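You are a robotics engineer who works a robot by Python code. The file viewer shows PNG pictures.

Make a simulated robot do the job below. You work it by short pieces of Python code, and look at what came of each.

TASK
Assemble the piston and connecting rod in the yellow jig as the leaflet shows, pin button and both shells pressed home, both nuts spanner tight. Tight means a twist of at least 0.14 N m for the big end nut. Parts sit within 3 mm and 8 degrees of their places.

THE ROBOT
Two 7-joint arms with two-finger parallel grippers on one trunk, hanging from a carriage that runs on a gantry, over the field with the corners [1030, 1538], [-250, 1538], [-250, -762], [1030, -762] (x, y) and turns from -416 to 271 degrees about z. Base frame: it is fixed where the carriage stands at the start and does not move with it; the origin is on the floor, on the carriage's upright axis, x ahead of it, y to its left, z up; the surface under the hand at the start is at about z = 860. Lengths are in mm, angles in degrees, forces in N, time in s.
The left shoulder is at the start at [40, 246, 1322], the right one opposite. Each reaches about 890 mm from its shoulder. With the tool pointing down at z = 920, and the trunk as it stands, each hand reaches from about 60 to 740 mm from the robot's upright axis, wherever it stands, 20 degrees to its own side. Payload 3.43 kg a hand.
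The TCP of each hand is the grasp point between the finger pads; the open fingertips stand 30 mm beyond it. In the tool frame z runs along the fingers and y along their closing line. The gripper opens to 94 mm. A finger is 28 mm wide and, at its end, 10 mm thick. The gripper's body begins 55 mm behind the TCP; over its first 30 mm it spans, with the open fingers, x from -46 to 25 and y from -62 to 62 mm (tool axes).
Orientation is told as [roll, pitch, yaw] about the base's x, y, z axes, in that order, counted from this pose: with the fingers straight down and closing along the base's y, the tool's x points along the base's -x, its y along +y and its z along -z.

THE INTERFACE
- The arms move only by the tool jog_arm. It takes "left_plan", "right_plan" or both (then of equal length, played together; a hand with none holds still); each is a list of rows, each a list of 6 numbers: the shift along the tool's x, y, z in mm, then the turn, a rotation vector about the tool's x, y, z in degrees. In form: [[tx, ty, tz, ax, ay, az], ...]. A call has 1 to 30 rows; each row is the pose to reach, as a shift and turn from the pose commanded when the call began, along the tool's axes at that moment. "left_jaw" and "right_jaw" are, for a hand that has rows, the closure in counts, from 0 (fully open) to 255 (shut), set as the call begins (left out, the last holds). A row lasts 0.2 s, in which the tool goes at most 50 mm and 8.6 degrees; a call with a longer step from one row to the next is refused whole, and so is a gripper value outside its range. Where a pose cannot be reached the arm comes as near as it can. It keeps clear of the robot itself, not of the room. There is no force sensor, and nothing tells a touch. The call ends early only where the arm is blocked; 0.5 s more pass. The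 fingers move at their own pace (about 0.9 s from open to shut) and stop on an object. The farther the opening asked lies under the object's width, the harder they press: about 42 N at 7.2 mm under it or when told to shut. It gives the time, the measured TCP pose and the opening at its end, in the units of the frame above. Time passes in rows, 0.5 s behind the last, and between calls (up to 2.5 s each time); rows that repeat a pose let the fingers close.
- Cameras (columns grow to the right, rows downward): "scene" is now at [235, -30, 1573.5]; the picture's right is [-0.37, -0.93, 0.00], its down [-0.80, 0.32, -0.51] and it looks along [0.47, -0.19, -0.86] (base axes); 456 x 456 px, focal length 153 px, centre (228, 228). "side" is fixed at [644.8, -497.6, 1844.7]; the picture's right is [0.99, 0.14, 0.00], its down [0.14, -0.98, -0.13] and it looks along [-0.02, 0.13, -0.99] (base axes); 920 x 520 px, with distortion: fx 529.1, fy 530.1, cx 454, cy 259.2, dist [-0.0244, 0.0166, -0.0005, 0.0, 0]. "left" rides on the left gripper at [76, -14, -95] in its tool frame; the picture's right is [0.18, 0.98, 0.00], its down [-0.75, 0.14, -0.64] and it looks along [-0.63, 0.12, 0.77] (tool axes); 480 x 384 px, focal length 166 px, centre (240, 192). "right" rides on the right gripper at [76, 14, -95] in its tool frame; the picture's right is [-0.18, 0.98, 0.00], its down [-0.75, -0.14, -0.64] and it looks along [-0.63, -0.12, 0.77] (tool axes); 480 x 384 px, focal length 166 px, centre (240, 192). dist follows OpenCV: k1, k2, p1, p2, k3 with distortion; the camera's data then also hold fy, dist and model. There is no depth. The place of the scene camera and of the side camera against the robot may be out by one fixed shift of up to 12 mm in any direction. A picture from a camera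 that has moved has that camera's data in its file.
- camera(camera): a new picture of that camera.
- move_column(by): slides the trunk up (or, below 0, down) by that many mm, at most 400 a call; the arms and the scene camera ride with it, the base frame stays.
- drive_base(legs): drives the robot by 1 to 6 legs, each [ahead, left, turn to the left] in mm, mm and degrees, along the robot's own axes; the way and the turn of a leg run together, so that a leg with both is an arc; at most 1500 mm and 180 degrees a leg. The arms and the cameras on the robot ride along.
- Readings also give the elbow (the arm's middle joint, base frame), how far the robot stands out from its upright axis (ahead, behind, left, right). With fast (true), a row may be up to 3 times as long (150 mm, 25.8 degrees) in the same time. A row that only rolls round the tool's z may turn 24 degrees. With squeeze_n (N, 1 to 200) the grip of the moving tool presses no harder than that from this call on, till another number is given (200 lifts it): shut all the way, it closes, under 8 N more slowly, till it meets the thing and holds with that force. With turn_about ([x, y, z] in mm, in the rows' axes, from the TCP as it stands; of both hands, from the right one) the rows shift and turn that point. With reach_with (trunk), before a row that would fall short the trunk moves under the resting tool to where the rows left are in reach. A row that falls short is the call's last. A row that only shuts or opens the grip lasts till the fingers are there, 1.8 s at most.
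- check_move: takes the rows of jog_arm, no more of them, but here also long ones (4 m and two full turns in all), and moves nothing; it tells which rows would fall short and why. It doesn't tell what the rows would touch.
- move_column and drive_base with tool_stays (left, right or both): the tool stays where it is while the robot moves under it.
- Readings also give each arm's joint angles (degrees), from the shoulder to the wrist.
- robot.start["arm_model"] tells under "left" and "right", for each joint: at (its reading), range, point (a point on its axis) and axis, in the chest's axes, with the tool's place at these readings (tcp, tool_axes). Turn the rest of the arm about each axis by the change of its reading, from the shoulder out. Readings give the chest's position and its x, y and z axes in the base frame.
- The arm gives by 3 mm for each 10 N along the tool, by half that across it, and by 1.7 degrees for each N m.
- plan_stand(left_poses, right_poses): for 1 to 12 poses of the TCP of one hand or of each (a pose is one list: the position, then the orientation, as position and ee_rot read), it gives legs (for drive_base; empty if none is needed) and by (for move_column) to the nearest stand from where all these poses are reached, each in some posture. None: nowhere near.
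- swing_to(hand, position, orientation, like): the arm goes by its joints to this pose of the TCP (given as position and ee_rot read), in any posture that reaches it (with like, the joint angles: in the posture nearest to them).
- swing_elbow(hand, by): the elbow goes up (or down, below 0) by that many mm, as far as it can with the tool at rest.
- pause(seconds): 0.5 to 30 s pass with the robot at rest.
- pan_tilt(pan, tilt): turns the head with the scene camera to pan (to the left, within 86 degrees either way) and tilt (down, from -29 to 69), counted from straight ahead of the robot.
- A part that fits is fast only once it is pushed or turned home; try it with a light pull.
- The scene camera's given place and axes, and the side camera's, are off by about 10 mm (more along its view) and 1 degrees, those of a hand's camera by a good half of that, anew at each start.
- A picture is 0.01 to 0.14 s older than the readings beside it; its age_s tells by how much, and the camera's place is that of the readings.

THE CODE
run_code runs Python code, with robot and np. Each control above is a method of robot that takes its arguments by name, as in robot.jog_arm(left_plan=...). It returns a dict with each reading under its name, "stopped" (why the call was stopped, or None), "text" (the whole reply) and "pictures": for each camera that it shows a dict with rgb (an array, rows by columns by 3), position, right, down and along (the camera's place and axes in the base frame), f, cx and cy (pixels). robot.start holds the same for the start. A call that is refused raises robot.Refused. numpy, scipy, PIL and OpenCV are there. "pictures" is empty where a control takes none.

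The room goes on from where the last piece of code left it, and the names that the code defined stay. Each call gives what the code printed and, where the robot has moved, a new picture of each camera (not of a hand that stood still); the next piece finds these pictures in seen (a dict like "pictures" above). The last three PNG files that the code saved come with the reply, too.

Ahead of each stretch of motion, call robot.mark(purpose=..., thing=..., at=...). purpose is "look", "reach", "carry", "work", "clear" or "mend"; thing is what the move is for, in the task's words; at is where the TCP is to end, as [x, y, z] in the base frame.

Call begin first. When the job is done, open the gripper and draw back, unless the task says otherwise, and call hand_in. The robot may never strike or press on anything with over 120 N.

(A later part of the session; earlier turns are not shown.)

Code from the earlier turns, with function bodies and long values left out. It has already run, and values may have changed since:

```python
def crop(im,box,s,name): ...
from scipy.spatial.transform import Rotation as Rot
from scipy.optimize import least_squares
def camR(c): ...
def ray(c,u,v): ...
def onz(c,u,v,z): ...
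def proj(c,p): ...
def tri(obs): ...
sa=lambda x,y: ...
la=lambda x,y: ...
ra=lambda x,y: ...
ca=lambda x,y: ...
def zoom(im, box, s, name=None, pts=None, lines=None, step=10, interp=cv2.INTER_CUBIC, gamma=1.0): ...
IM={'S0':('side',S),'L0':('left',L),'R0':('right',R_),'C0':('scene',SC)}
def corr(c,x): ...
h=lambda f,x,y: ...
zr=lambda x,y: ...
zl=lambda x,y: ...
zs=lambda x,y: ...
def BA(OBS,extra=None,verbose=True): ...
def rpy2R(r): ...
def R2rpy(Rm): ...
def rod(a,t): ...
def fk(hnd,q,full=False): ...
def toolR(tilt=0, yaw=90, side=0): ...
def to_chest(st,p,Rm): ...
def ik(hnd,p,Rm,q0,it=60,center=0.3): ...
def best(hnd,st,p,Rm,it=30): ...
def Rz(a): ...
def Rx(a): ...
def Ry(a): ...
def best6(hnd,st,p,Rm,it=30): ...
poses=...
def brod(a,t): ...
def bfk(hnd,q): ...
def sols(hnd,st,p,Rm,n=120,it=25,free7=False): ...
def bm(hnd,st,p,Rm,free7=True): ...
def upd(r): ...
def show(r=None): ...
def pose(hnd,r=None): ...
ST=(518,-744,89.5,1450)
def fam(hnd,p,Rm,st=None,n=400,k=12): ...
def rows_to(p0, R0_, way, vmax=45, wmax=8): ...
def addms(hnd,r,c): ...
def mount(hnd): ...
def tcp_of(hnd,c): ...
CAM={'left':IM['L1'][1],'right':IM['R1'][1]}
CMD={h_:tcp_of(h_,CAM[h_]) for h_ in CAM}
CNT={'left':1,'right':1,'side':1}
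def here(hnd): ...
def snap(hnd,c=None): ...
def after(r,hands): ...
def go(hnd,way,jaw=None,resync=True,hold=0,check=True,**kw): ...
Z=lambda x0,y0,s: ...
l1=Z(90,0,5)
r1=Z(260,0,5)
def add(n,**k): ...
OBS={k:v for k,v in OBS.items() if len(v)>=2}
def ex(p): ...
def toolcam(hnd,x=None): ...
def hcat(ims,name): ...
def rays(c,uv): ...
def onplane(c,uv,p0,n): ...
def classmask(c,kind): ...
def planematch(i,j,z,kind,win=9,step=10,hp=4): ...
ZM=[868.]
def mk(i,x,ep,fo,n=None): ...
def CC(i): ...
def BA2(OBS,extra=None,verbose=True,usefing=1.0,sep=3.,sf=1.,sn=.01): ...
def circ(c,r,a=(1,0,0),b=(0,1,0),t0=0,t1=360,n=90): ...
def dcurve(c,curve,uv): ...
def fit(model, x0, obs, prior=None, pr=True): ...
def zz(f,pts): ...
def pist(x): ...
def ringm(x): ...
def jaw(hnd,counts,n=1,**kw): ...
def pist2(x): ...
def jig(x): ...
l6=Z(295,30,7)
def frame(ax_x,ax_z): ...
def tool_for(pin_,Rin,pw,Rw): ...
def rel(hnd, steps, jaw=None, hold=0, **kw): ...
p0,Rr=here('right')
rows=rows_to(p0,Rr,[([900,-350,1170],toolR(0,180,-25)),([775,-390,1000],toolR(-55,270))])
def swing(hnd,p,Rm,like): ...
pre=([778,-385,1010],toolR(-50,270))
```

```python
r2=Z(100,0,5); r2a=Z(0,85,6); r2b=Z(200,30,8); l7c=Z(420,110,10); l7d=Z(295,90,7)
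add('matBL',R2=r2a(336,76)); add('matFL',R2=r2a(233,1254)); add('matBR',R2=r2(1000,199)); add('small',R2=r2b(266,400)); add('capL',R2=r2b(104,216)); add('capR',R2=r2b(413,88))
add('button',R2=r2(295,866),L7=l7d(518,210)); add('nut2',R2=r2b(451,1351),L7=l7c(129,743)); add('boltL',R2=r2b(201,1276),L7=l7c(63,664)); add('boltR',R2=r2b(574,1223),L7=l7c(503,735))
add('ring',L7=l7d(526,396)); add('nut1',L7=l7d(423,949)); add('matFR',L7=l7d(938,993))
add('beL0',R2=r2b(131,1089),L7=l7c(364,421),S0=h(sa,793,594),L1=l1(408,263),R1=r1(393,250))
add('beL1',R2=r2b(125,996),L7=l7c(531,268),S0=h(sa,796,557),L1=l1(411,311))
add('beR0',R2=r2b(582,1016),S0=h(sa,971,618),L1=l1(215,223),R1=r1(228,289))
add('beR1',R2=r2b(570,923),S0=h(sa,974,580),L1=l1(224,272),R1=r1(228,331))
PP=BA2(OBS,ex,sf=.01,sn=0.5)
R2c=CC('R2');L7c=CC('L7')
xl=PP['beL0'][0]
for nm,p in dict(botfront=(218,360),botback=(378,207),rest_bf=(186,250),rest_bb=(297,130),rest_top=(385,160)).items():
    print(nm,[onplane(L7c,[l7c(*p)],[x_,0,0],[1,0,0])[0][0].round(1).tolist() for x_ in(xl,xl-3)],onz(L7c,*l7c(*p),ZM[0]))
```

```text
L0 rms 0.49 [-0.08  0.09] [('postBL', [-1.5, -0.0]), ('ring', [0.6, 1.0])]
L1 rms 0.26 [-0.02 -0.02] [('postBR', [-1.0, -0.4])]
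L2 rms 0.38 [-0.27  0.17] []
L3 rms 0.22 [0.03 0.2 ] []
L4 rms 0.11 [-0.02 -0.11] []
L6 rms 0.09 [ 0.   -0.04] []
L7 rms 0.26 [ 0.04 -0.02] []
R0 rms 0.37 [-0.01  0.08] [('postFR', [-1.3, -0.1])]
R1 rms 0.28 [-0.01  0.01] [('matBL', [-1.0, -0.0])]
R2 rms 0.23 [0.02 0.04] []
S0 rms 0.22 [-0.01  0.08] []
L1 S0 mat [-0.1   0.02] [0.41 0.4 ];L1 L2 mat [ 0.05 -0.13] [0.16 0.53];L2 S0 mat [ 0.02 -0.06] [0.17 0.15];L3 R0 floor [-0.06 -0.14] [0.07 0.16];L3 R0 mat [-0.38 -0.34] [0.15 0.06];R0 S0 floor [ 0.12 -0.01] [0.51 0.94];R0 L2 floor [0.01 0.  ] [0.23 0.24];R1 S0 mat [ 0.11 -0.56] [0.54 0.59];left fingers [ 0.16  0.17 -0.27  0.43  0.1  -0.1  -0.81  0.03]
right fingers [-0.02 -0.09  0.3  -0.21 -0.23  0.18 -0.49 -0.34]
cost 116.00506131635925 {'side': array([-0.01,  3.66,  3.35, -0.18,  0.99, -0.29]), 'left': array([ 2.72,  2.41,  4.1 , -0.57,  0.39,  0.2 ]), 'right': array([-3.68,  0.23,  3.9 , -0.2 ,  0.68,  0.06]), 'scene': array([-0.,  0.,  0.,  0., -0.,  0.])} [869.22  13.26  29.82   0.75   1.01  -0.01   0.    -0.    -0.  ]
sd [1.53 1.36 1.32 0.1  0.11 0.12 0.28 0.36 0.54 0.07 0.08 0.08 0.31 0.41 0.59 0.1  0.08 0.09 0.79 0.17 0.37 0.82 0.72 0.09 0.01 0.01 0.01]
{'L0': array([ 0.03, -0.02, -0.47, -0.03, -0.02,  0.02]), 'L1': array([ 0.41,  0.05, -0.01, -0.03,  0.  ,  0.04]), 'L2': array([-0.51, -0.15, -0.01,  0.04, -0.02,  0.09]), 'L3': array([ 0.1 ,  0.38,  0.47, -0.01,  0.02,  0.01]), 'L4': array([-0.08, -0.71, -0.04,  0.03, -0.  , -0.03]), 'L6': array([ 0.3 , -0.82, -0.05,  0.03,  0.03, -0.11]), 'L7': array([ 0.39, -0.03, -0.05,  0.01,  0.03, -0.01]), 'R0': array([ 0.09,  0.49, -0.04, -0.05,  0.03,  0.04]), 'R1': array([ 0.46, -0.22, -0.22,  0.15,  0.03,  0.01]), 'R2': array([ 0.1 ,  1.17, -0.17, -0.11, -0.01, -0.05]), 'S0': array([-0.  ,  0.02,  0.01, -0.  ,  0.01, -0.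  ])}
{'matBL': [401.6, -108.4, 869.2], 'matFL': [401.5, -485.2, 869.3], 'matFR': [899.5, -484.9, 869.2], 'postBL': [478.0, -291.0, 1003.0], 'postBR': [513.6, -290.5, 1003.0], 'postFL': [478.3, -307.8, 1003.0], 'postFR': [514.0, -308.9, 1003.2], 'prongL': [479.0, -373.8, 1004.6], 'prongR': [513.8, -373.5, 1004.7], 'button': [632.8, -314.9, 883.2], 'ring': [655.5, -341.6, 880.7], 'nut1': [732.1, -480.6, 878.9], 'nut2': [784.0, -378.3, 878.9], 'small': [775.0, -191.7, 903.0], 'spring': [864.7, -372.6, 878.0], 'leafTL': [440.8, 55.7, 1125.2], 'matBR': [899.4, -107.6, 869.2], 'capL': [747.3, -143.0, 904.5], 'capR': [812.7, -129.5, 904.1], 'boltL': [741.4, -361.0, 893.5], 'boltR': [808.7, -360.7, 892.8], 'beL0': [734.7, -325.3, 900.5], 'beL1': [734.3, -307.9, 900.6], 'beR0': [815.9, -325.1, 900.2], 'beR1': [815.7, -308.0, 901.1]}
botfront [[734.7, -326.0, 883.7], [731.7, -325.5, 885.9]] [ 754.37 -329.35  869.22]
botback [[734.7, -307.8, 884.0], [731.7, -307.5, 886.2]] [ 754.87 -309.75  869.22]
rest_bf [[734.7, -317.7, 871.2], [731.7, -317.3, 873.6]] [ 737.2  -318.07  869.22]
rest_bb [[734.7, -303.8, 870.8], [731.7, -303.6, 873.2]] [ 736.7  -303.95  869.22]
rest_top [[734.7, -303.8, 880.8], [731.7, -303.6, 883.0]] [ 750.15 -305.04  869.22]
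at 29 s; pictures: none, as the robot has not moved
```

```python
print('silver end',tri([(R2c,*r2b(44,1155)),(L7c,*l7d(938,437)),(CC('L6'),*l6(1155,535))]),tri([(R2c,*r2b(64,1252)),(L7c,*l7d(848,543)),(CC('L6'),*l6(1037,668))]))
ROD0=np.array([775.1,-325.2,892.3])
Rg=toolR(-50,270); C=ROD0+[0,8.6,0]; G=C-18*Rg[:,2]+1.5*Rg[:,0]; print(G)
r=go('right',[(G-40*Rg[:,2]+[0,0,4],Rg,25)],jaw=8)
c=CC('R%d'%CNT['right'])
def rodm(x):
    c0=x[:3]; Q=Rot.from_rotvec(np.radians(x[3:6])).as_matrix(); return rodgeo(c0,Q)
RL_=133.5
def rodgeo(c0,Q):
    # rod frame: x across the big end, y toward the small end, z along the bores
    T=lambda p:np.array(p,float)@Q.T+c0; m={}
    for s,n in((1,'t'),(-1,'b')):
        m['se'+n]=T(circ([0,RL_,11*s],15)); m['si'+n]=T(circ([0,RL_,11*s],10)); m['bore'+n]=T(circ([0,0,8.5*s],26,t1=180)); m['out'+n]=T(circ([0,0,8.5*s],32.5,t0=32,t1=148))
        for sx,k in((1,'R'),(-1,'L')): m['boss'+k+n]=T([[sx*26,0,8.5*s],[sx*40.6,0,8.5*s],[sx*40.6,17.3,8.5*s],[sx*27,17.3,8.5*s]]); m['c0'+k+n]=m['boss'+k+n][1:2]; m['c1'+k+n]=m['boss'+k+n][2:3]
    for sx,k in((1,'R'),(-1,'L')): m['bolt'+k]=T([[sx*33.7,0,0],[sx*33.7,-36,0]]); m['tip'+k]=m['bolt'+k][1:]
    return m
def ov(c,m,box,s,name,keys=None,**k): return zoom(c,box,s,name,lines=[proj(c,v) for n,v in m.items() if np.ndim(v)==2 and len(v)>1 and (keys is None or n in keys)],**k)
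ov(c,rodgeo(ROD0,np.eye(3)),(160,20,320,220),6,'a.png'); zoom(c,(160,20,320,220),6,'b.png',gamma=1.3)
```

```text
silver end (array([ 714.53, -332.89,  894.39]), [array([-0.,  1.]), array([0.8, 0.4]), array([ 1. , -1.7])]) (array([ 716.48, -352.11,  894.47]), [array([-0.1,  1.2]), array([0.8, 0. ]), array([ 1.1, -1.2])])
[ 775.1  -329.42  905.02]
R3 t 30.2 stop None tcp [ 775.23 -359.9   935.32] rpy [ -0.16  49.91 -90.28] err [0.13 0.17 0.59] [-0.09  0.1  -0.16] gap 91.0 q [17.4, 56.4, -87.1, 111.0, 43.9, -43.9, -126.0]
at 30 s; pictures: scene, right, side, a.png, b.png
```

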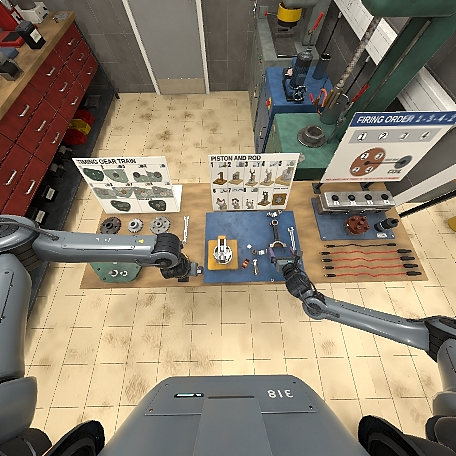

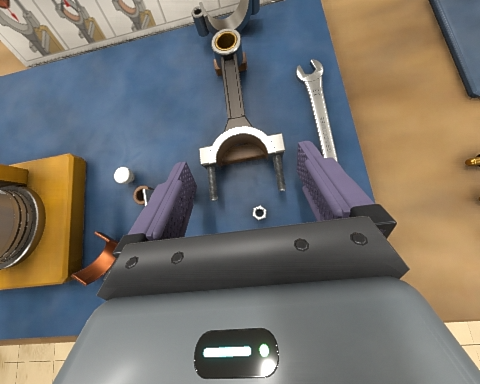

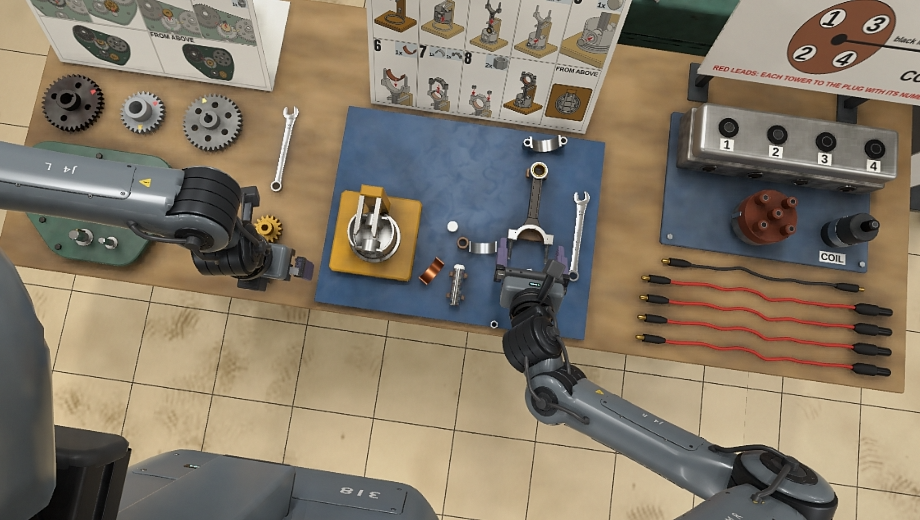

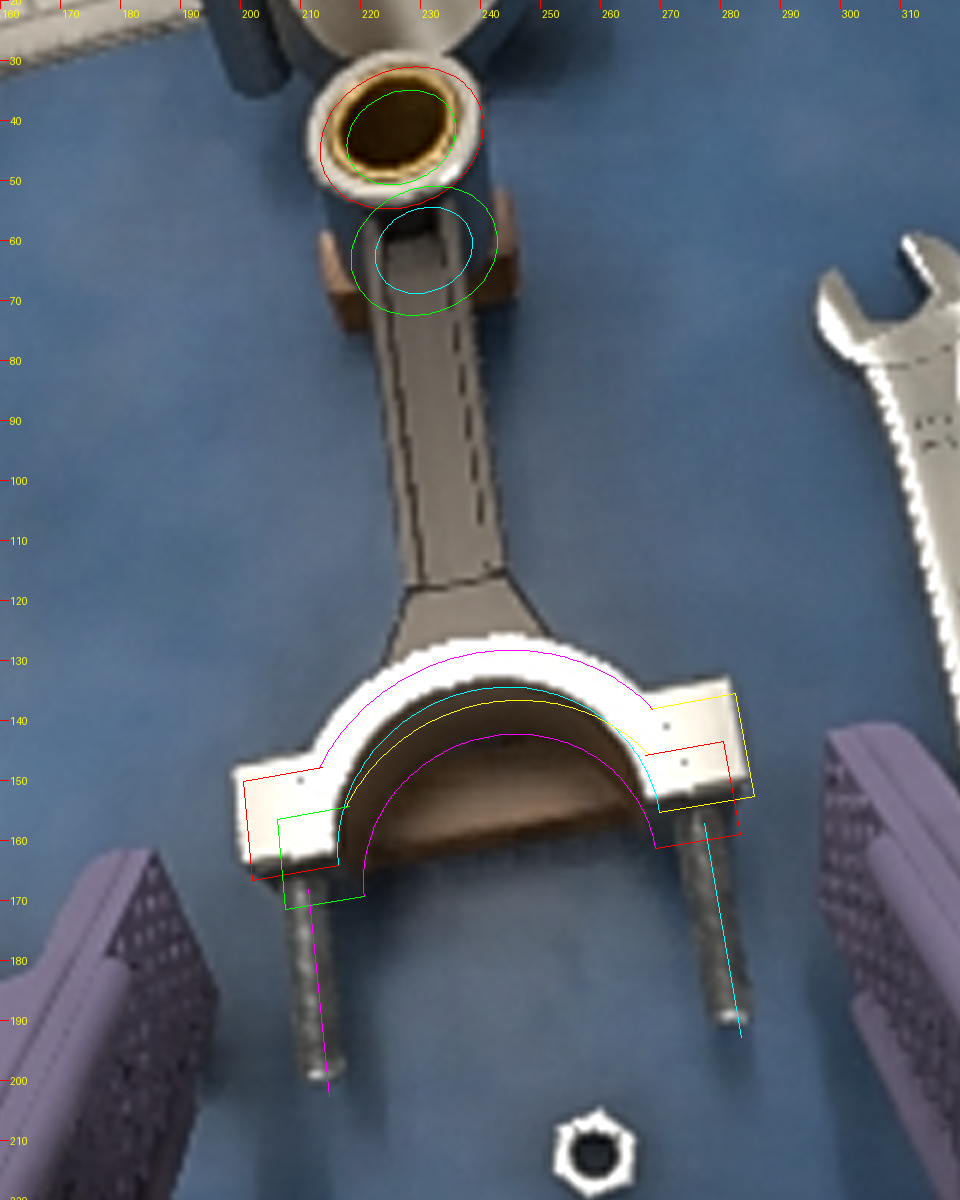

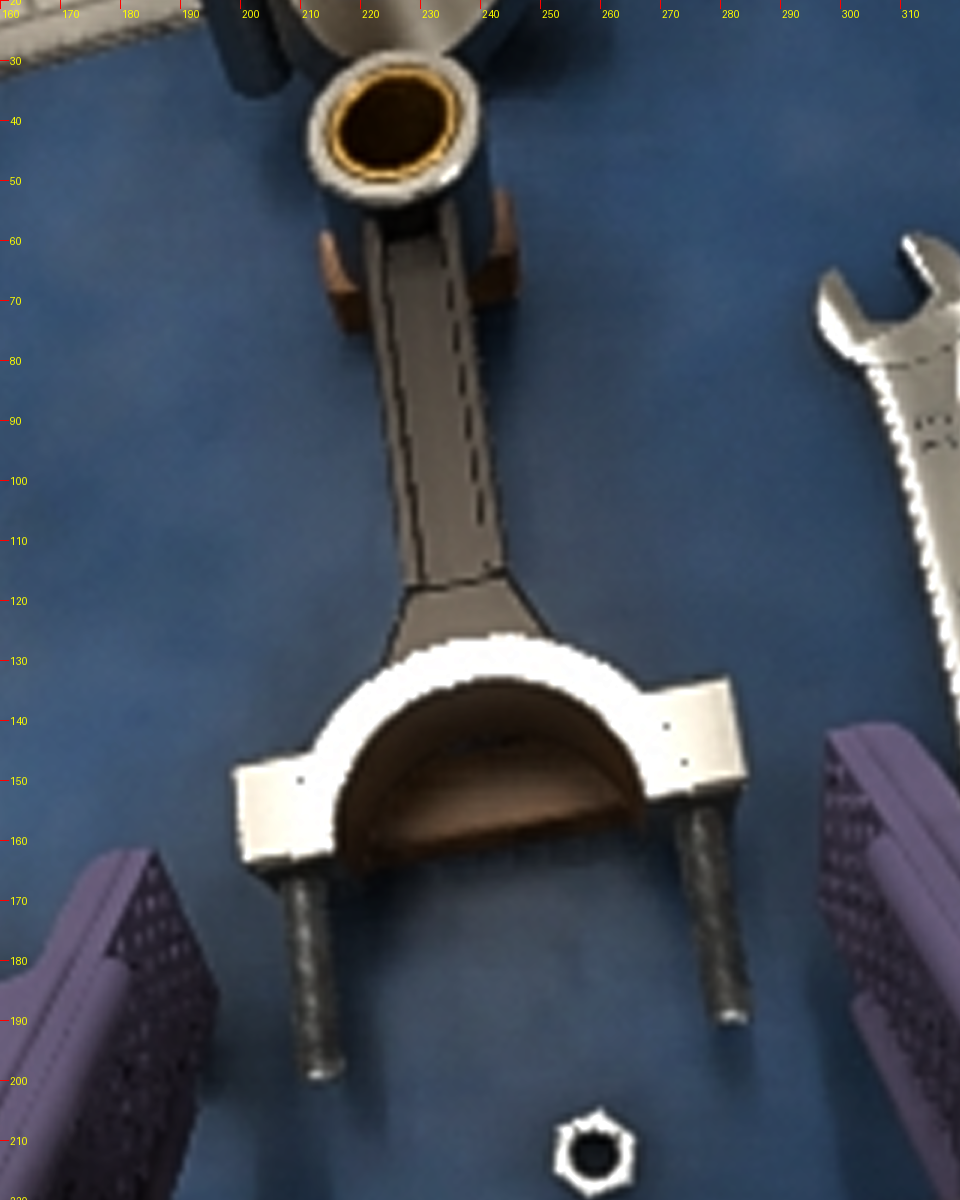

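```python
r3=Z(160,20,6); R3c=CC('R3')
def rodm2(x):
    m=rodm(x); m['sc']=np.array([m['set'][:-1].mean(0)]); return m
ob=[(R3c,'c0Lt',[r3(244,861)]),(R3c,'c1Lt',[r3(235,771)]),(R3c,'c0Rt',[r3(745,776)]),(R3c,'c1Rt',[r3(727,680)]),(R3c,'sc',[r3(394,127)]),
(R3c,'boltL',zz(r3,[(307,900),(320,1060)])),(R3c,'boltR',zz(r3,[(702,830),(727,1000)])),(R3c,'boret',zz(r3,[(345,780),(400,708),(500,678),(590,708),(638,765)]))]
x=fit(rodm2,[*ROD0,0,0,0],ob,prior=lambda x:[x[3]/.3,x[4]/.3,(x[2]-ROD0[2])/1])
Qr=Rz(x[5]); Rg=Qr@toolR(-50,270); C=x[:3]+Qr@[0,8.6,0]; G=C-18*Rg[:,2]+1.5*Rg[:,0]; print(G)
RODW=(x[:3].copy(),Rot.from_rotvec(np.radians(x[3:6])).as_matrix())
r=go('right',[(G-12*Rg[:,2]+[0,0,1.5],Rg,16),(G,Rg,8)])
r=jaw('right',255)
c=CC('R%d'%CNT['right']); zoom(c,(160,0,320,220),6,'b.png',gamma=1.3)
```

```text
x [ 774.07 -322.75  892.13    0.07   -0.09    0.  ] sd [0.15 0.36 0.5  0.19 0.31 0.16] rms [0.83, 0.26, 0.82, 0.17, 0.08, 0.34, 0.38, 0.47]
[ 774.07 -326.98  904.85]
R4 t 31.4 stop None tcp [ 774.72 -328.53  904.23] rpy [  0.06  49.73 -89.58] err [ 0.65 -1.55 -0.62] [-0.27 -0.04  0.37] gap 91.0 q [20.4, 52.3, -86.4, 101.9, 36.5, -41.5, -119.4]
R5 t 32.5 stop None tcp [ 774.76 -328.75  904.32] rpy [  0.11  49.69 -89.82] err [ 0.69 -1.77 -0.53] [-0.31 -0.07  0.09] gap 81.7 q [20.3, 52.2, -86.4, 101.9, 36.7, -41.8, -119.6]
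at 33 s; pictures: scene, right, side, b.png
```

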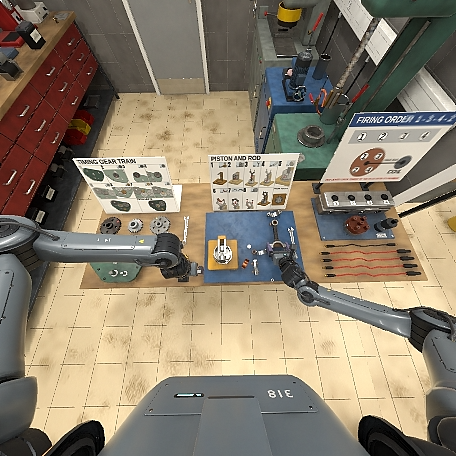

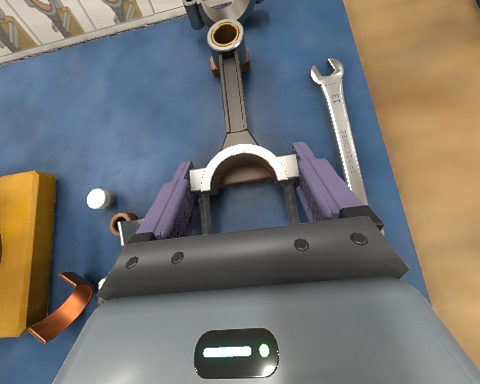

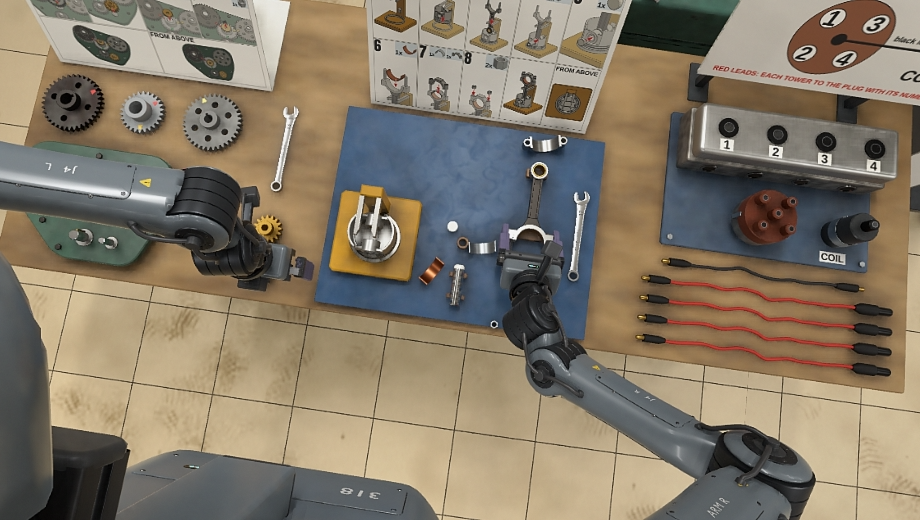

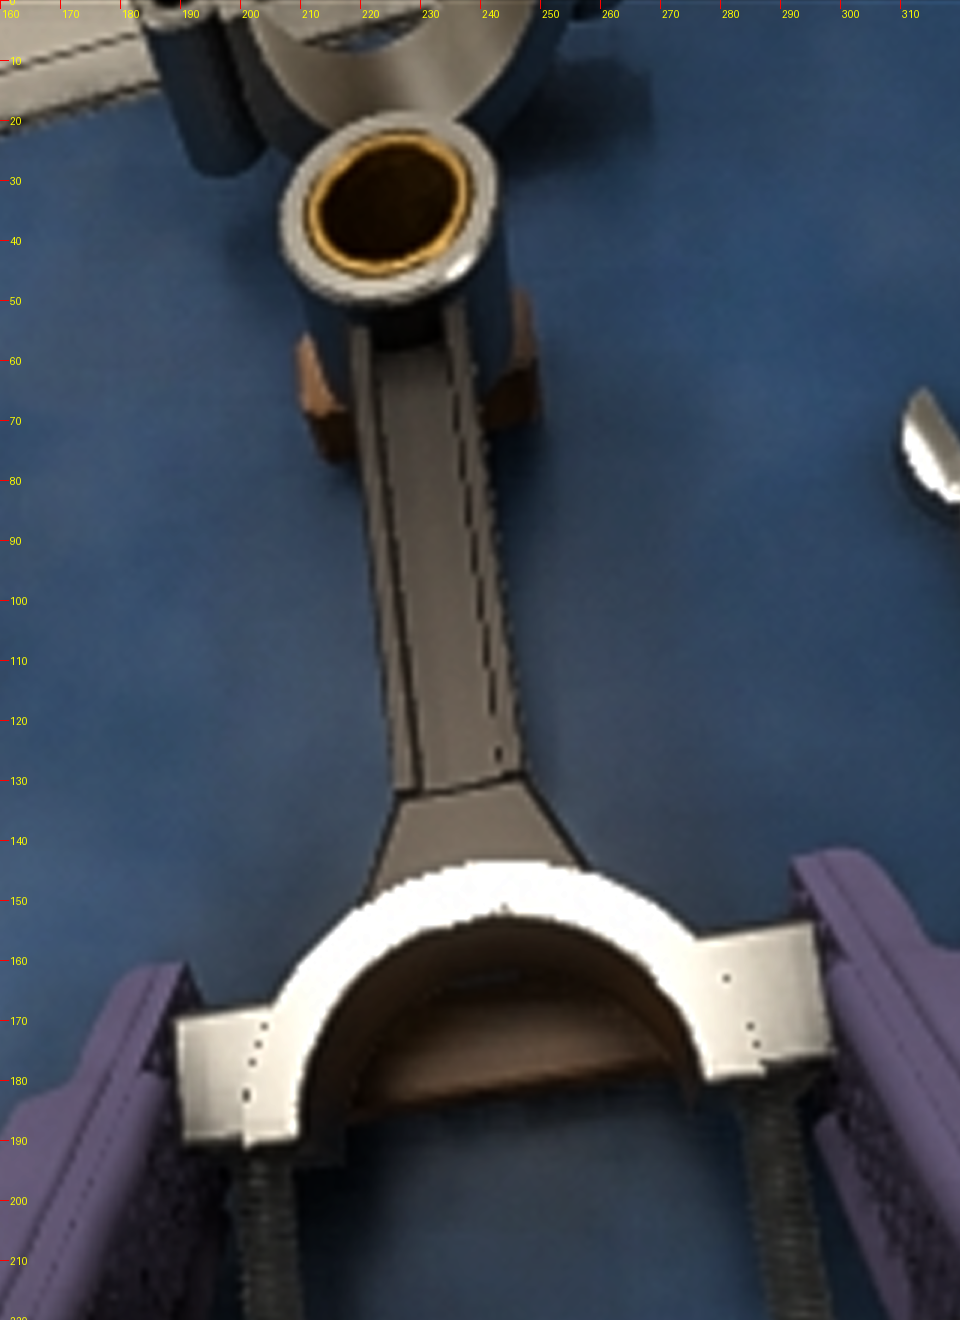

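```python
r5=Z(160,0,6); R5c=CC('R5')
ob=[(R5c,'c0Lt',[r5(185,1141)]),(R5c,'c1Lt',[r5(176,1020)]),(R5c,'c0Rt',[r5(833,1053)]),(R5c,'c1Rt',[r5(813,922)]),(R5c,'sc',[r5(389,207)]),
(R5c,'boltL',zz(r5,[(269,1180),(275,1300)])),(R5c,'boltR',zz(r5,[(773,1130),(797,1300)]))]
x=fit(rodm2,[*ROD0,0,0,0],ob,prior=lambda x:[x[3]/.3,x[4]/.3,(x[2]-ROD0[2])/2])
pR,RR=here('right'); ROD_IN=(RR.T@(x[:3]-pR),RR.T@Rot.from_rotvec(np.radians(x[3:6])).as_matrix()); print(ROD_IN)
QV=np.array([[-1,0,0],[0,0,-1],[0,-1,0.]]).T   # rod x -> -X, rod y -> -Z, rod z -> -Y
PINC=np.array([496.0,-358.0,922.5]); BIG=PINC+[0,0,RL_]
pf,Rf=tool_for(*ROD_IN,BIG,QV); print(pf,R2rpy(Rf))
def rolled(tilt,roll): return toolR(-tilt,270)@Rz(roll)
way=[(pR+[0,-2,22],RR,22),(pR+[0,-12,70],rolled(50,10),48),([745,-375,1050],rolled(48,60)),([670,-410,1095],rolled(44,125)),([585,-425,1103],rolled(41,172)),(pf+[0,-50,42],Rf,32)]
robot.mark(purpose='carry',thing='connecting rod',at=[float(a) for a in pf])
r=go('right',way)
```

```text
x [ 774.41 -323.97  891.56   -0.13    0.02   -0.38] sd [0.15 0.3  0.47 0.19 0.3  0.14] rms [0.67, 0.5, 0.25, 0.61, 0.08, 0.57, 0.47]
(array([-6.64, -0.36, 11.89]), array([[-0.01,  0.65,  0.76],
       [ 1.  ,  0.01,  0.  ],
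       [-0.01,  0.76, -0.65]]))
[ 495.62 -370.74 1060.8 ] [ -0.62 -40.18  90.49]
NOT MOVED right hand would fall short: row 25, 26, 27, 28, 29 (row 25: the arm would meet the robot's body; short by 12.0 mm and 6.0 degrees; another posture of the arm reaches the last pose; with reach_with the robot looks for a place from which the rows are in reach)
at 33 s; pictures: scene, side
```

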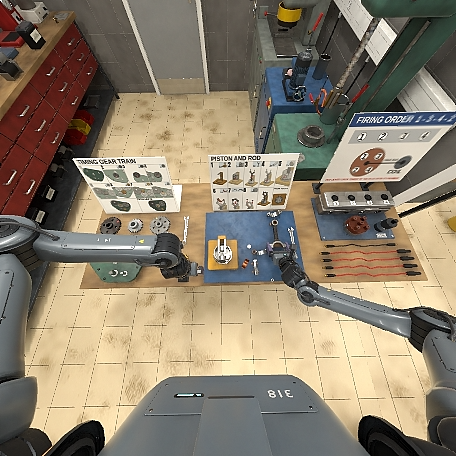

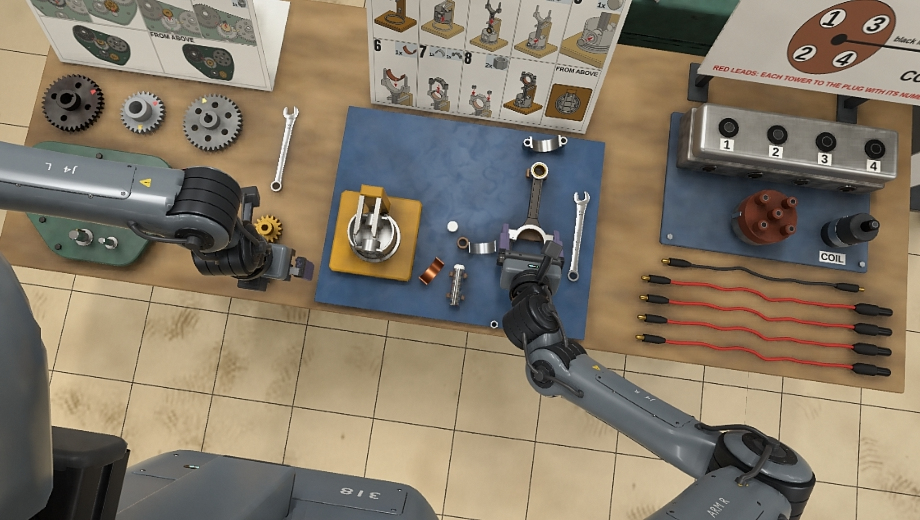

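```python
def chk(hnd,way,dz=0,start=None):
    p0,R_0=start or here(hnd)
    rows=rows_to(p0,R_0,[(np.array(w[0])-[0,0,dz],w[1]) for w in way],vmax=200,wmax=30)
    return len(rows),robot.check_move(**{hnd+'_plan':rows})['text']
for dz in(50,80,110,140):
    print(dz,chk('right',way[2:]+[(pf+[0,0,42],Rf),(pf,Rf)],dz))
print(robot.plan_stand(right_poses=[[*map(float,pf+[0,-50,42]),*map(float,R2rpy(Rf))],[*map(float,pf),*map(float,R2rpy(Rf))]]))
for dz in(80,110,140):
    st=(518,-744,89.5,1450+dz)
    print(dz,[bm('right',st,*v) for v in poses.values()],bm('left',st,[355,-440,1010],toolR(0,270)))
```

```text
50 (11, "right hand would fall short: row 9, 10 (row 9: the arm would meet the robot's body; short by 31.0 mm and 3.0 degrees; another posture of the arm reaches the last pose; with reach_with the robot looks for a place from which the rows are in reach)")
80 (11, 'every row is in reach')
110 (11, 'every row is in reach')
140 (11, 'every row is in reach')
{'stopped': None, 'text': 'legs: []\nby: 0.0', 'legs': [], 'by': 0.0, 'pictures': {}}
80 [(3, 92), (21, 155), (57, 58), (29, 155), (46, 37), (23, 13), (47, 64), (21, 22), (21, -88), None, (48, 62), (36, 113)] (25, -16)
110 [None, (22, 110), (59, 53), (31, 126), (52, 54), (24, 22), (45, 73), (19, 33), (17, -87), None, (35, 56), (40, 113)] (28, -22)
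140 [None, (22, 112), (57, 61), (33, 64), (53, 70), (25, 60), (41, 78), (17, 70), (21, -96), None, None, (42, 109)] (30, -29)
at 33 s; pictures: scene, side
```

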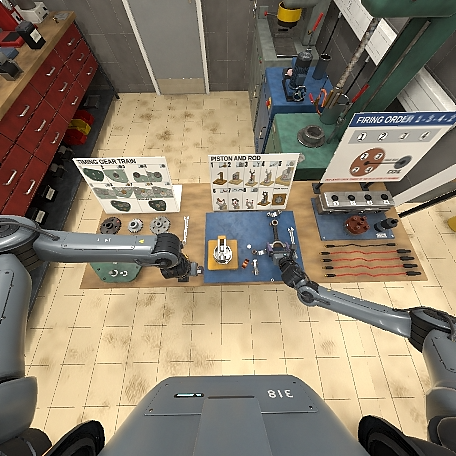

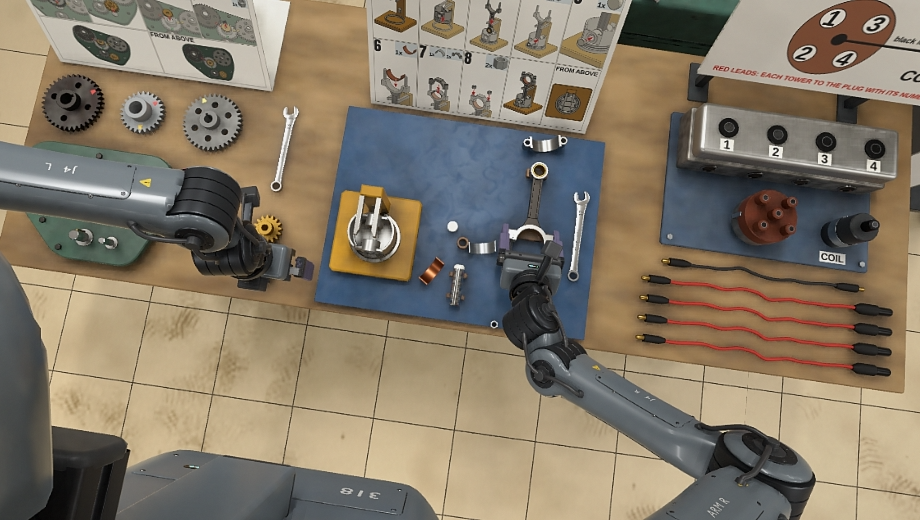

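```python
def camat(hnd,p,Rm):
    tc=toolcam(hnd); c=dict(tc); c['position']=np.array(p)+Rm@tc['position']
    for k in('right','down','along'): c[k]=Rm@tc[k]
    return c
LOBS=(np.array([335,-448,990.]),toolR(0,288))
c=camat('left',*LOBS); T=np.array([[496,-358,940],[496,-358,985],[496,-391,922],[496,-440,922],[496,-358,1004]]); print(c['position'],proj(c,T),(T-c['position'])@c['along'])
def go2(wl,wr,jl=None,jr=None,resync=(True,True),**kw):
    R_={}
    for hnd,w,rs in(('left',wl,resync[0]),('right',wr,resync[1])):
        if rs: CMD[hnd]=here(hnd)
        R_[hnd]=rows_to(*CMD[hnd],w)
    n=max(map(len,R_.values())); assert n<=30,n
    a={hnd+'_plan':v+[v[-1]]*(n-len(v)) for hnd,v in R_.items()}
    c=robot.check_move(**a)
    if 'fall short' in c['text']: print('NOT MOVED',c['text']); return None
    if jl is not None:a['left_jaw']=int(jl)
    if jr is not None:a['right_jaw']=int(jr)
    r=robot.jog_arm(**a,**kw); CMD['left']=(np.array(wl[-1][0],float),wl[-1][1]); CMD['right']=(np.array(wr[-1][0],float),wr[-1][1])
    return after(r,['left','right'])
def column(by,stay=None):
    r=robot.move_column(by=by,**({'tool_stays':stay} if stay else {}))
    for hnd in CMD:
        if stay not in(hnd,'both'): CMD[hnd]=(CMD[hnd][0]+[0,0,by],CMD[hnd][1])
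    global ST; ST=(*ST[:3],ST[3]+by)
    return after(r,['left','right'])
r=column(100)
way=[([745,-375,1055],rolled(48,60)),([670,-410,1095],rolled(44,125)),([585,-425,1103],rolled(41,172)),(pf+[0,-50,42],Rf,32)]
r=go2([(*LOBS,15)],way)
if r: zoom(CAM['right'],(140,0,340,200),6,'a.png'); zoom(CAM['left'],(320,0,480,200),6,'b.png')
```

```text
[ 302.88 -383.03 1083.28] [[431.56 149.54]
 [485.9  177.33]
 [384.57 166.01]
 [347.97 194.53]
 [519.25 194.39]] [156.05 121.8  188.43 216.17 107.34]
L12 t 34.5 stop None tcp [ 352.86 -441.61 1084.71] rpy [ -0.13  -0.13 -90.33] err [-2.14 -1.61 -0.29] [-0.13  0.13 -0.33] gap 93.7 q [77.8, 36.5, -118.5, 120.3, -63.0, -26.0, -9.9]
R6 t 34.5 stop None tcp [ 772.55 -331.5  1003.75] rpy [  0.32  49.72 -89.38] err [-2.22 -2.75 -0.57] [ 0.03 -0.14  0.28] gap 81.7 q [20.7, 52.2, -87.0, 101.9, 36.9, -41.6, -119.4]
NOT MOVED right hand would fall short: row 26 (row 26: joint 5, 7 at its end (1 is at the shoulder); short by 17.0 mm and 202.0 degrees; another posture of the arm reaches the last pose; with reach_with the robot looks for a place from which the rows are in reach)
at 35 s; pictures: scene, right, left, side
```

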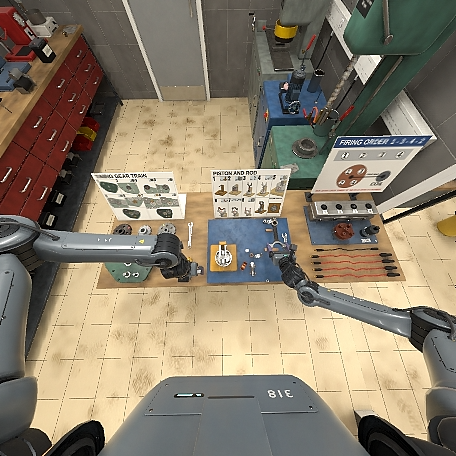

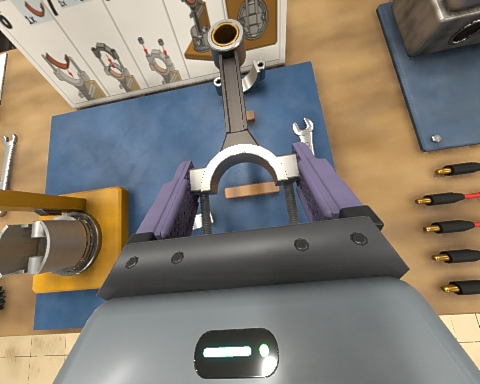

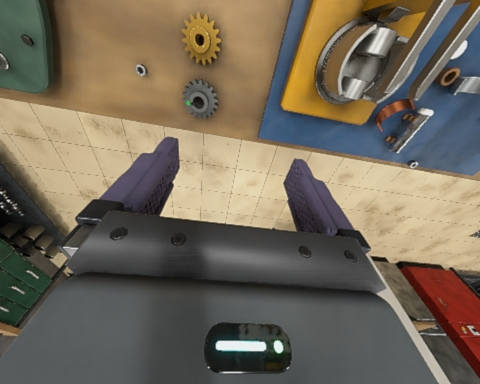

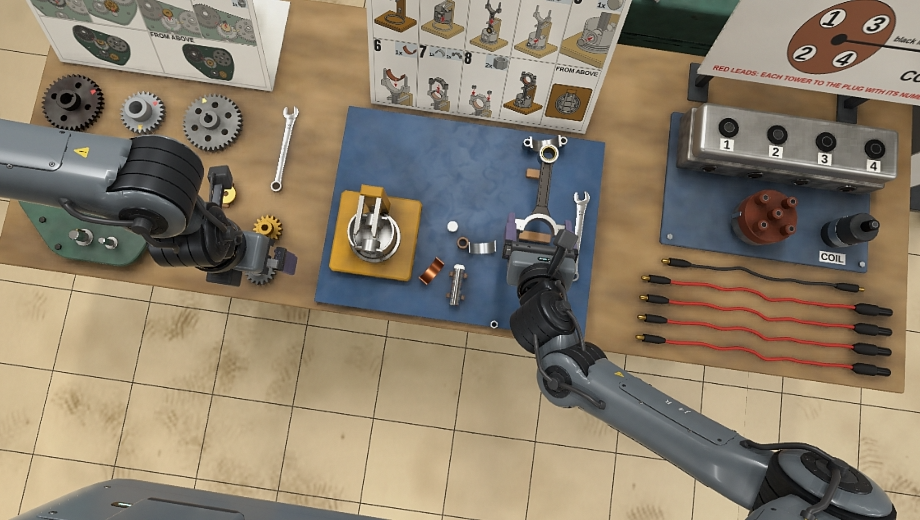

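```python
def rows_to(p0,R0_,way,vmax=45,wmax=8):
    rows=[];pa,Ra=np.array(p0,float),R0_; prev=np.zeros(3)
    for w in way:
        pb,Rb=np.array(w[0],float),w[1]; v=w[2] if len(w)>2 else vmax; wm=w[3] if len(w)>3 else wmax
        rv=Rot.from_matrix(Ra.T@Rb).as_rotvec()
        n=int(max(1,np.ceil(np.linalg.norm(pb-pa)/v-1e-6),np.ceil(np.degrees(np.linalg.norm(rv))/wm-1e-6)))
        for i in range(1,n+1):
            p=pa+(pb-pa)*i/n; Rm=Ra@Rot.from_rotvec(rv*i/n).as_matrix()
            a=np.degrees(Rot.from_matrix(R0_.T@Rm).as_rotvec()); m=np.linalg.norm(a)
            if m>1e-6:
                b=a*(m-360)/m
                if np.linalg.norm(b-prev)<np.linalg.norm(a-prev): a=b
            prev=a; rows.append([float(v_) for v_ in np.r_[R0_.T@(p-p0),a]])
        pa,Ra=pb,Rb
    return rows
LOBS=(np.array([338,-445,995.]),toolR(0,285))
r=go2([(*LOBS,15)],way)
if r: zoom(CAM['right'],(140,0,340,200),6,'a.png'); zoom(CAM['left'],(320,30,480,230),6,'b.png')
```

```text
L13 t 40.3 stop None tcp [ 338.93 -444.24  994.14] rpy [ -0.02   0.23 -74.82] err [ 0.93  0.76 -0.86] [0.21 0.08 0.18] gap 93.7 q [66.1, 36.5, -119.7, 107.3, -51.5, -30.8, -9.0]
R7 t 40.3 stop None tcp [ 493.39 -416.8  1105.15] rpy [ -0.87 -40.1   90.86] err [-2.24  3.94  2.34] [-0.08 -0.19  0.21] gap 81.7 q [-16.8, -7.9, -57.3, 107.7, 74.6, -39.2, -30.9]
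at 40 s; pictures: scene, right, left, side, a.png, b.png
```

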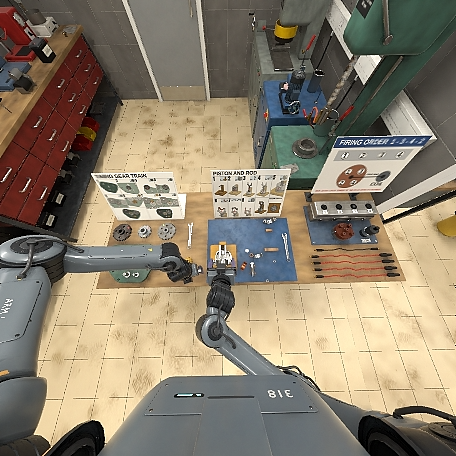

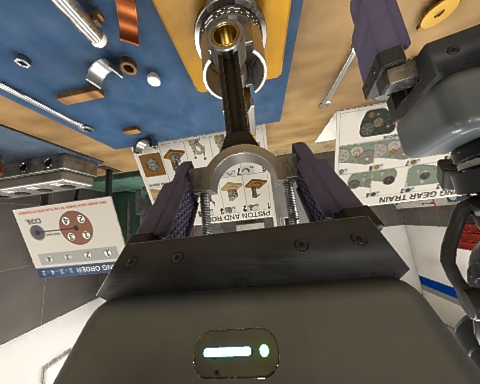

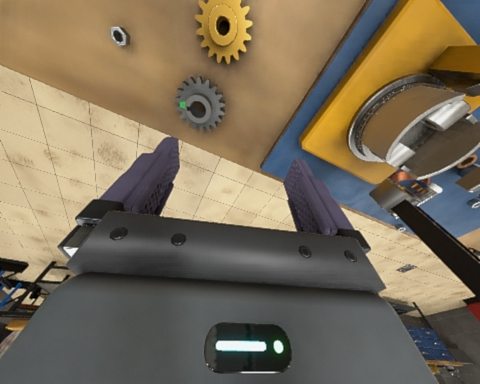

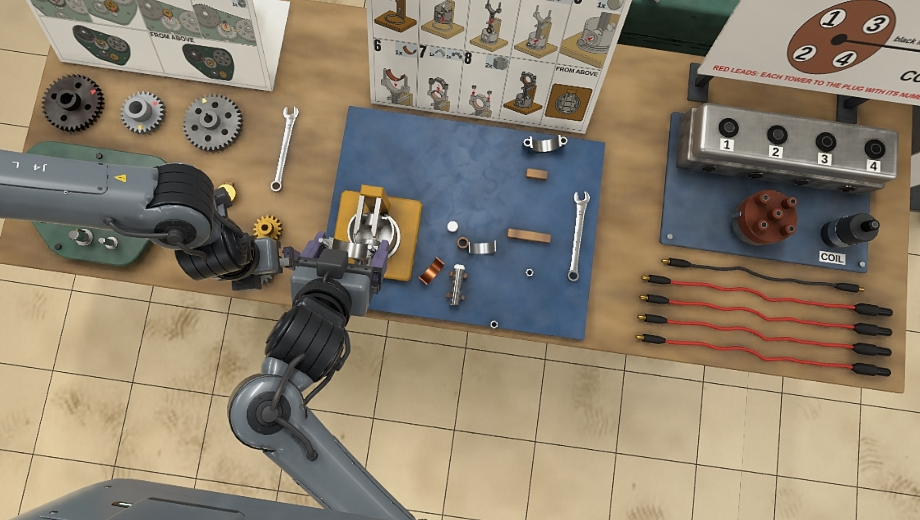

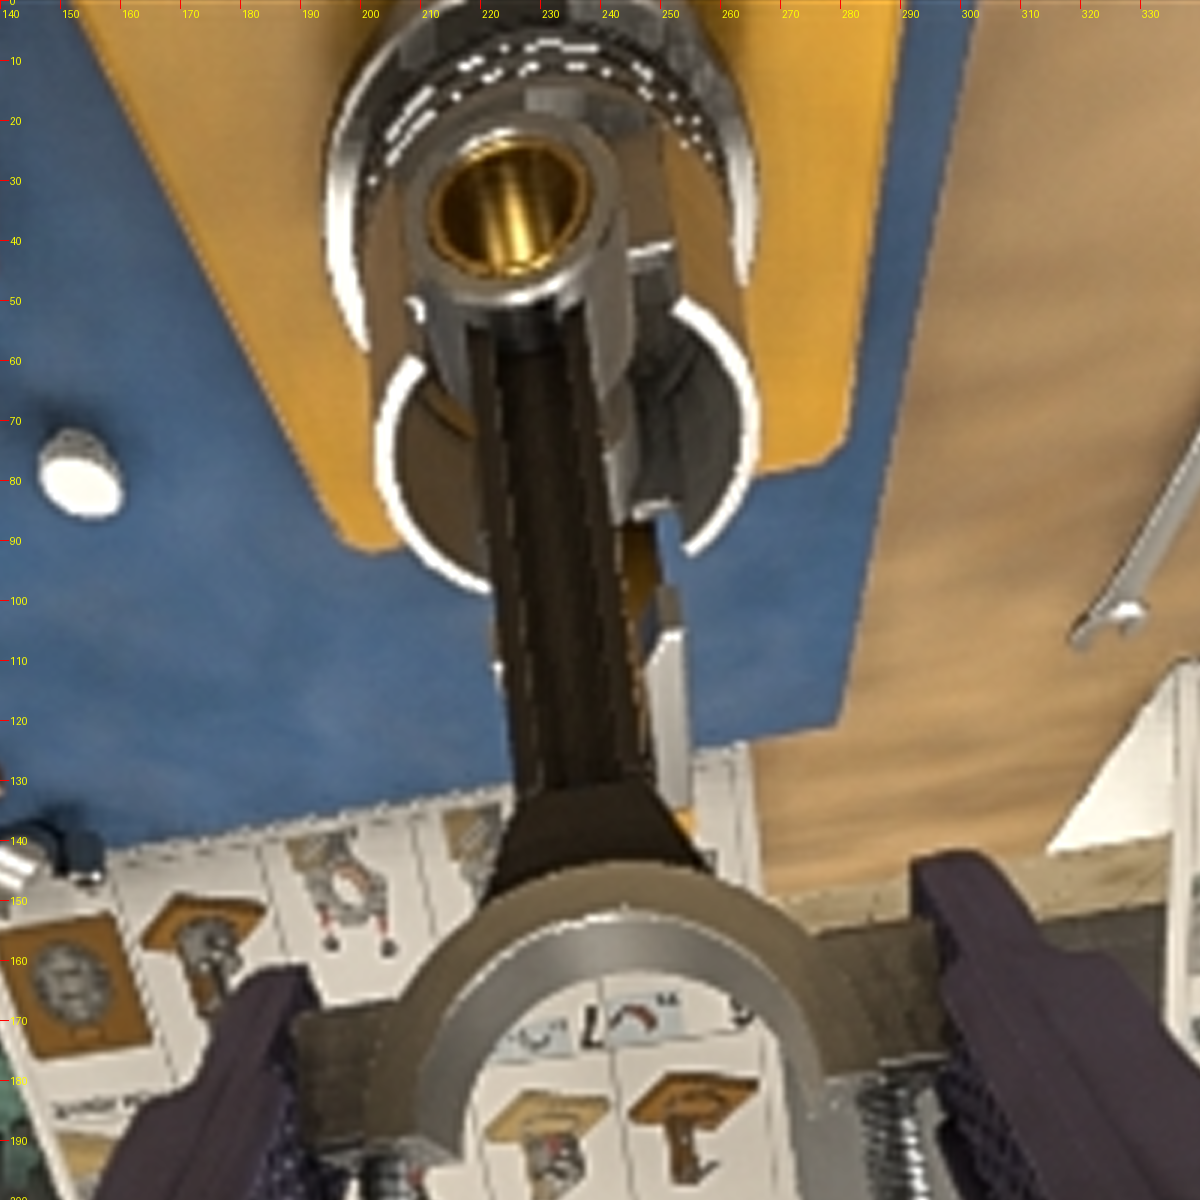

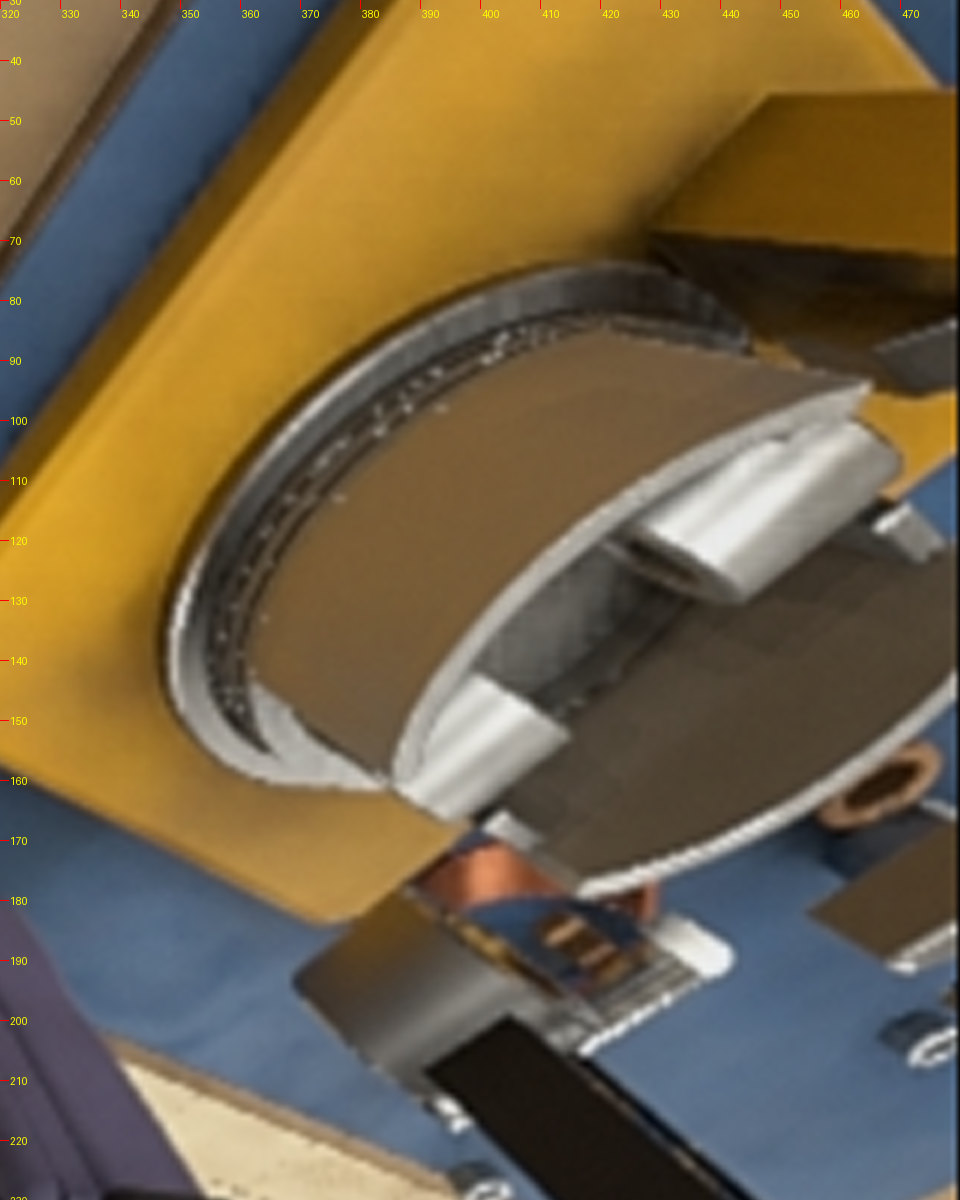

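```python
def pistW(yaw=90,dx=0,dy=0): 
    m=pist2([496+dx,-358+dy,949,40,yaw,51.05,26.5,15,10.1,12.4,33]); return m
WM=pistW(); WM['ringo']=circ([496,-358,895],46.3)
WM={('p_'+k):v for k,v in WM.items()}
for s,n in((-1,'L'),(1,'R')):
    WM['prong'+n]=np.array([[496+s*17.8,-309.5,1004.5],[496+s*17.8,-373.8,1004.5],[496+s*14.5,-373.8,1004.5],[496+s*9.6,-366,1004.5],[496+s*9.6,-309.5,1004.5]])
def shifted(c,x,about=None):
    c2=dict(c); Q=Rot.from_rotvec(np.radians(x[3:6])).as_matrix() if len(x)>3 else np.eye(3); o=c['position'] if about is None else about
    c2['position']=Q@(c['position']-o)+o+x[:3]
    for k in('right','down','along'): c2[k]=Q@c[k]
    return c2
def locate(name,obs,model=None,sp=3.,sr=.25,pr=True):
    # returns the camera corrected to the world model, and the corrected tool pose
    model=model or WM; c=CC(name)
    def f(x):
        c2=shifted(c,x); return np.concatenate([dcurve(c2,np.atleast_2d(model[k]),uv)/0.35 for k,uv in obs]+[x[:3]/sp,x[3:]/sr])
    s=least_squares(f,np.zeros(6),loss='soft_l1'); c2=shifted(c,s.x)
    if pr: print(name,'shift',s.x,'sd',np.sqrt(np.diag(np.linalg.inv(s.jac.T@s.jac))),'rms',[round(float(np.sqrt((dcurve(c2,np.atleast_2d(model[k]),uv)**2).mean())),2) for k,uv in obs])
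    return c2
def tool_true(hnd,c):
    tc=toolcam(hnd); Rm=camR(c).T@camR(tc); return c['position']-Rm@tc['position'],Rm
def held(hnd,c,IN):
    p,Rm=tool_true(hnd,c); return p+Rm@IN[0],Rm@IN[1]
r7=Z(140,0,6); l13=Z(320,30,6)
cR=locate('R7',[('p_rim',zz(r7,[(380,410),(376,460),(387,510),(421,554),(480,589),(724,336),(753,390),(758,430),(743,490)])),('p_e3',[r7(410,357)]),('p_e2',[r7(682,299)]),('p_e1',[r7(692,555)])],sr=.2)
cL=locate('L13',[('p_rim',zz(l13,[(400,730),(440,660),(520,570),(620,490),(740,422),(700,862),(850,780),(950,703)])),('p_e1',[l13(870,383)]),('p_e2',[l13(391,783)]),('p_e3',[l13(585,897)]),
 ('p_ni',zz(l13,[(680,590),(735,602)])),('p_fi',zz(l13,[(490,679),(530,703),(565,730)]))],sr=.2)
b,Q=held('right',cR,ROD_IN); print(b,b+Q@[0,RL_,0],np.degrees(Rot.from_matrix(Q@QV.T).as_rotvec()))
m=dict(WM);m.update(rodgeo(b,Q))
ov(cR,m,(170,0,310,200),6,'a.png',keys=list(WM)+['set']); ov(cL,m,(340,60,480,240),7,'b.png')
```

```text
R7 shift [ 2.16 -8.16  0.22  0.06 -0.09  0.02] sd [0.91 0.88 1.02 0.2  0.21 0.18] rms [0.25, 0.16, 0.31, 0.14]
L13 shift [ 2.41 -0.57  1.15  0.    0.48  0.06] sd [0.68 0.77 1.37 0.18 0.28 0.19] rms [0.29, 0.59, 0.23, 0.65, 0.73, 0.08]
[ 495.88 -412.19 1100.7 ] [ 496.53 -412.22  967.2 ] [-0.01 -0.28  0.23]
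at 40 s; pictures: a.png, b.png
```

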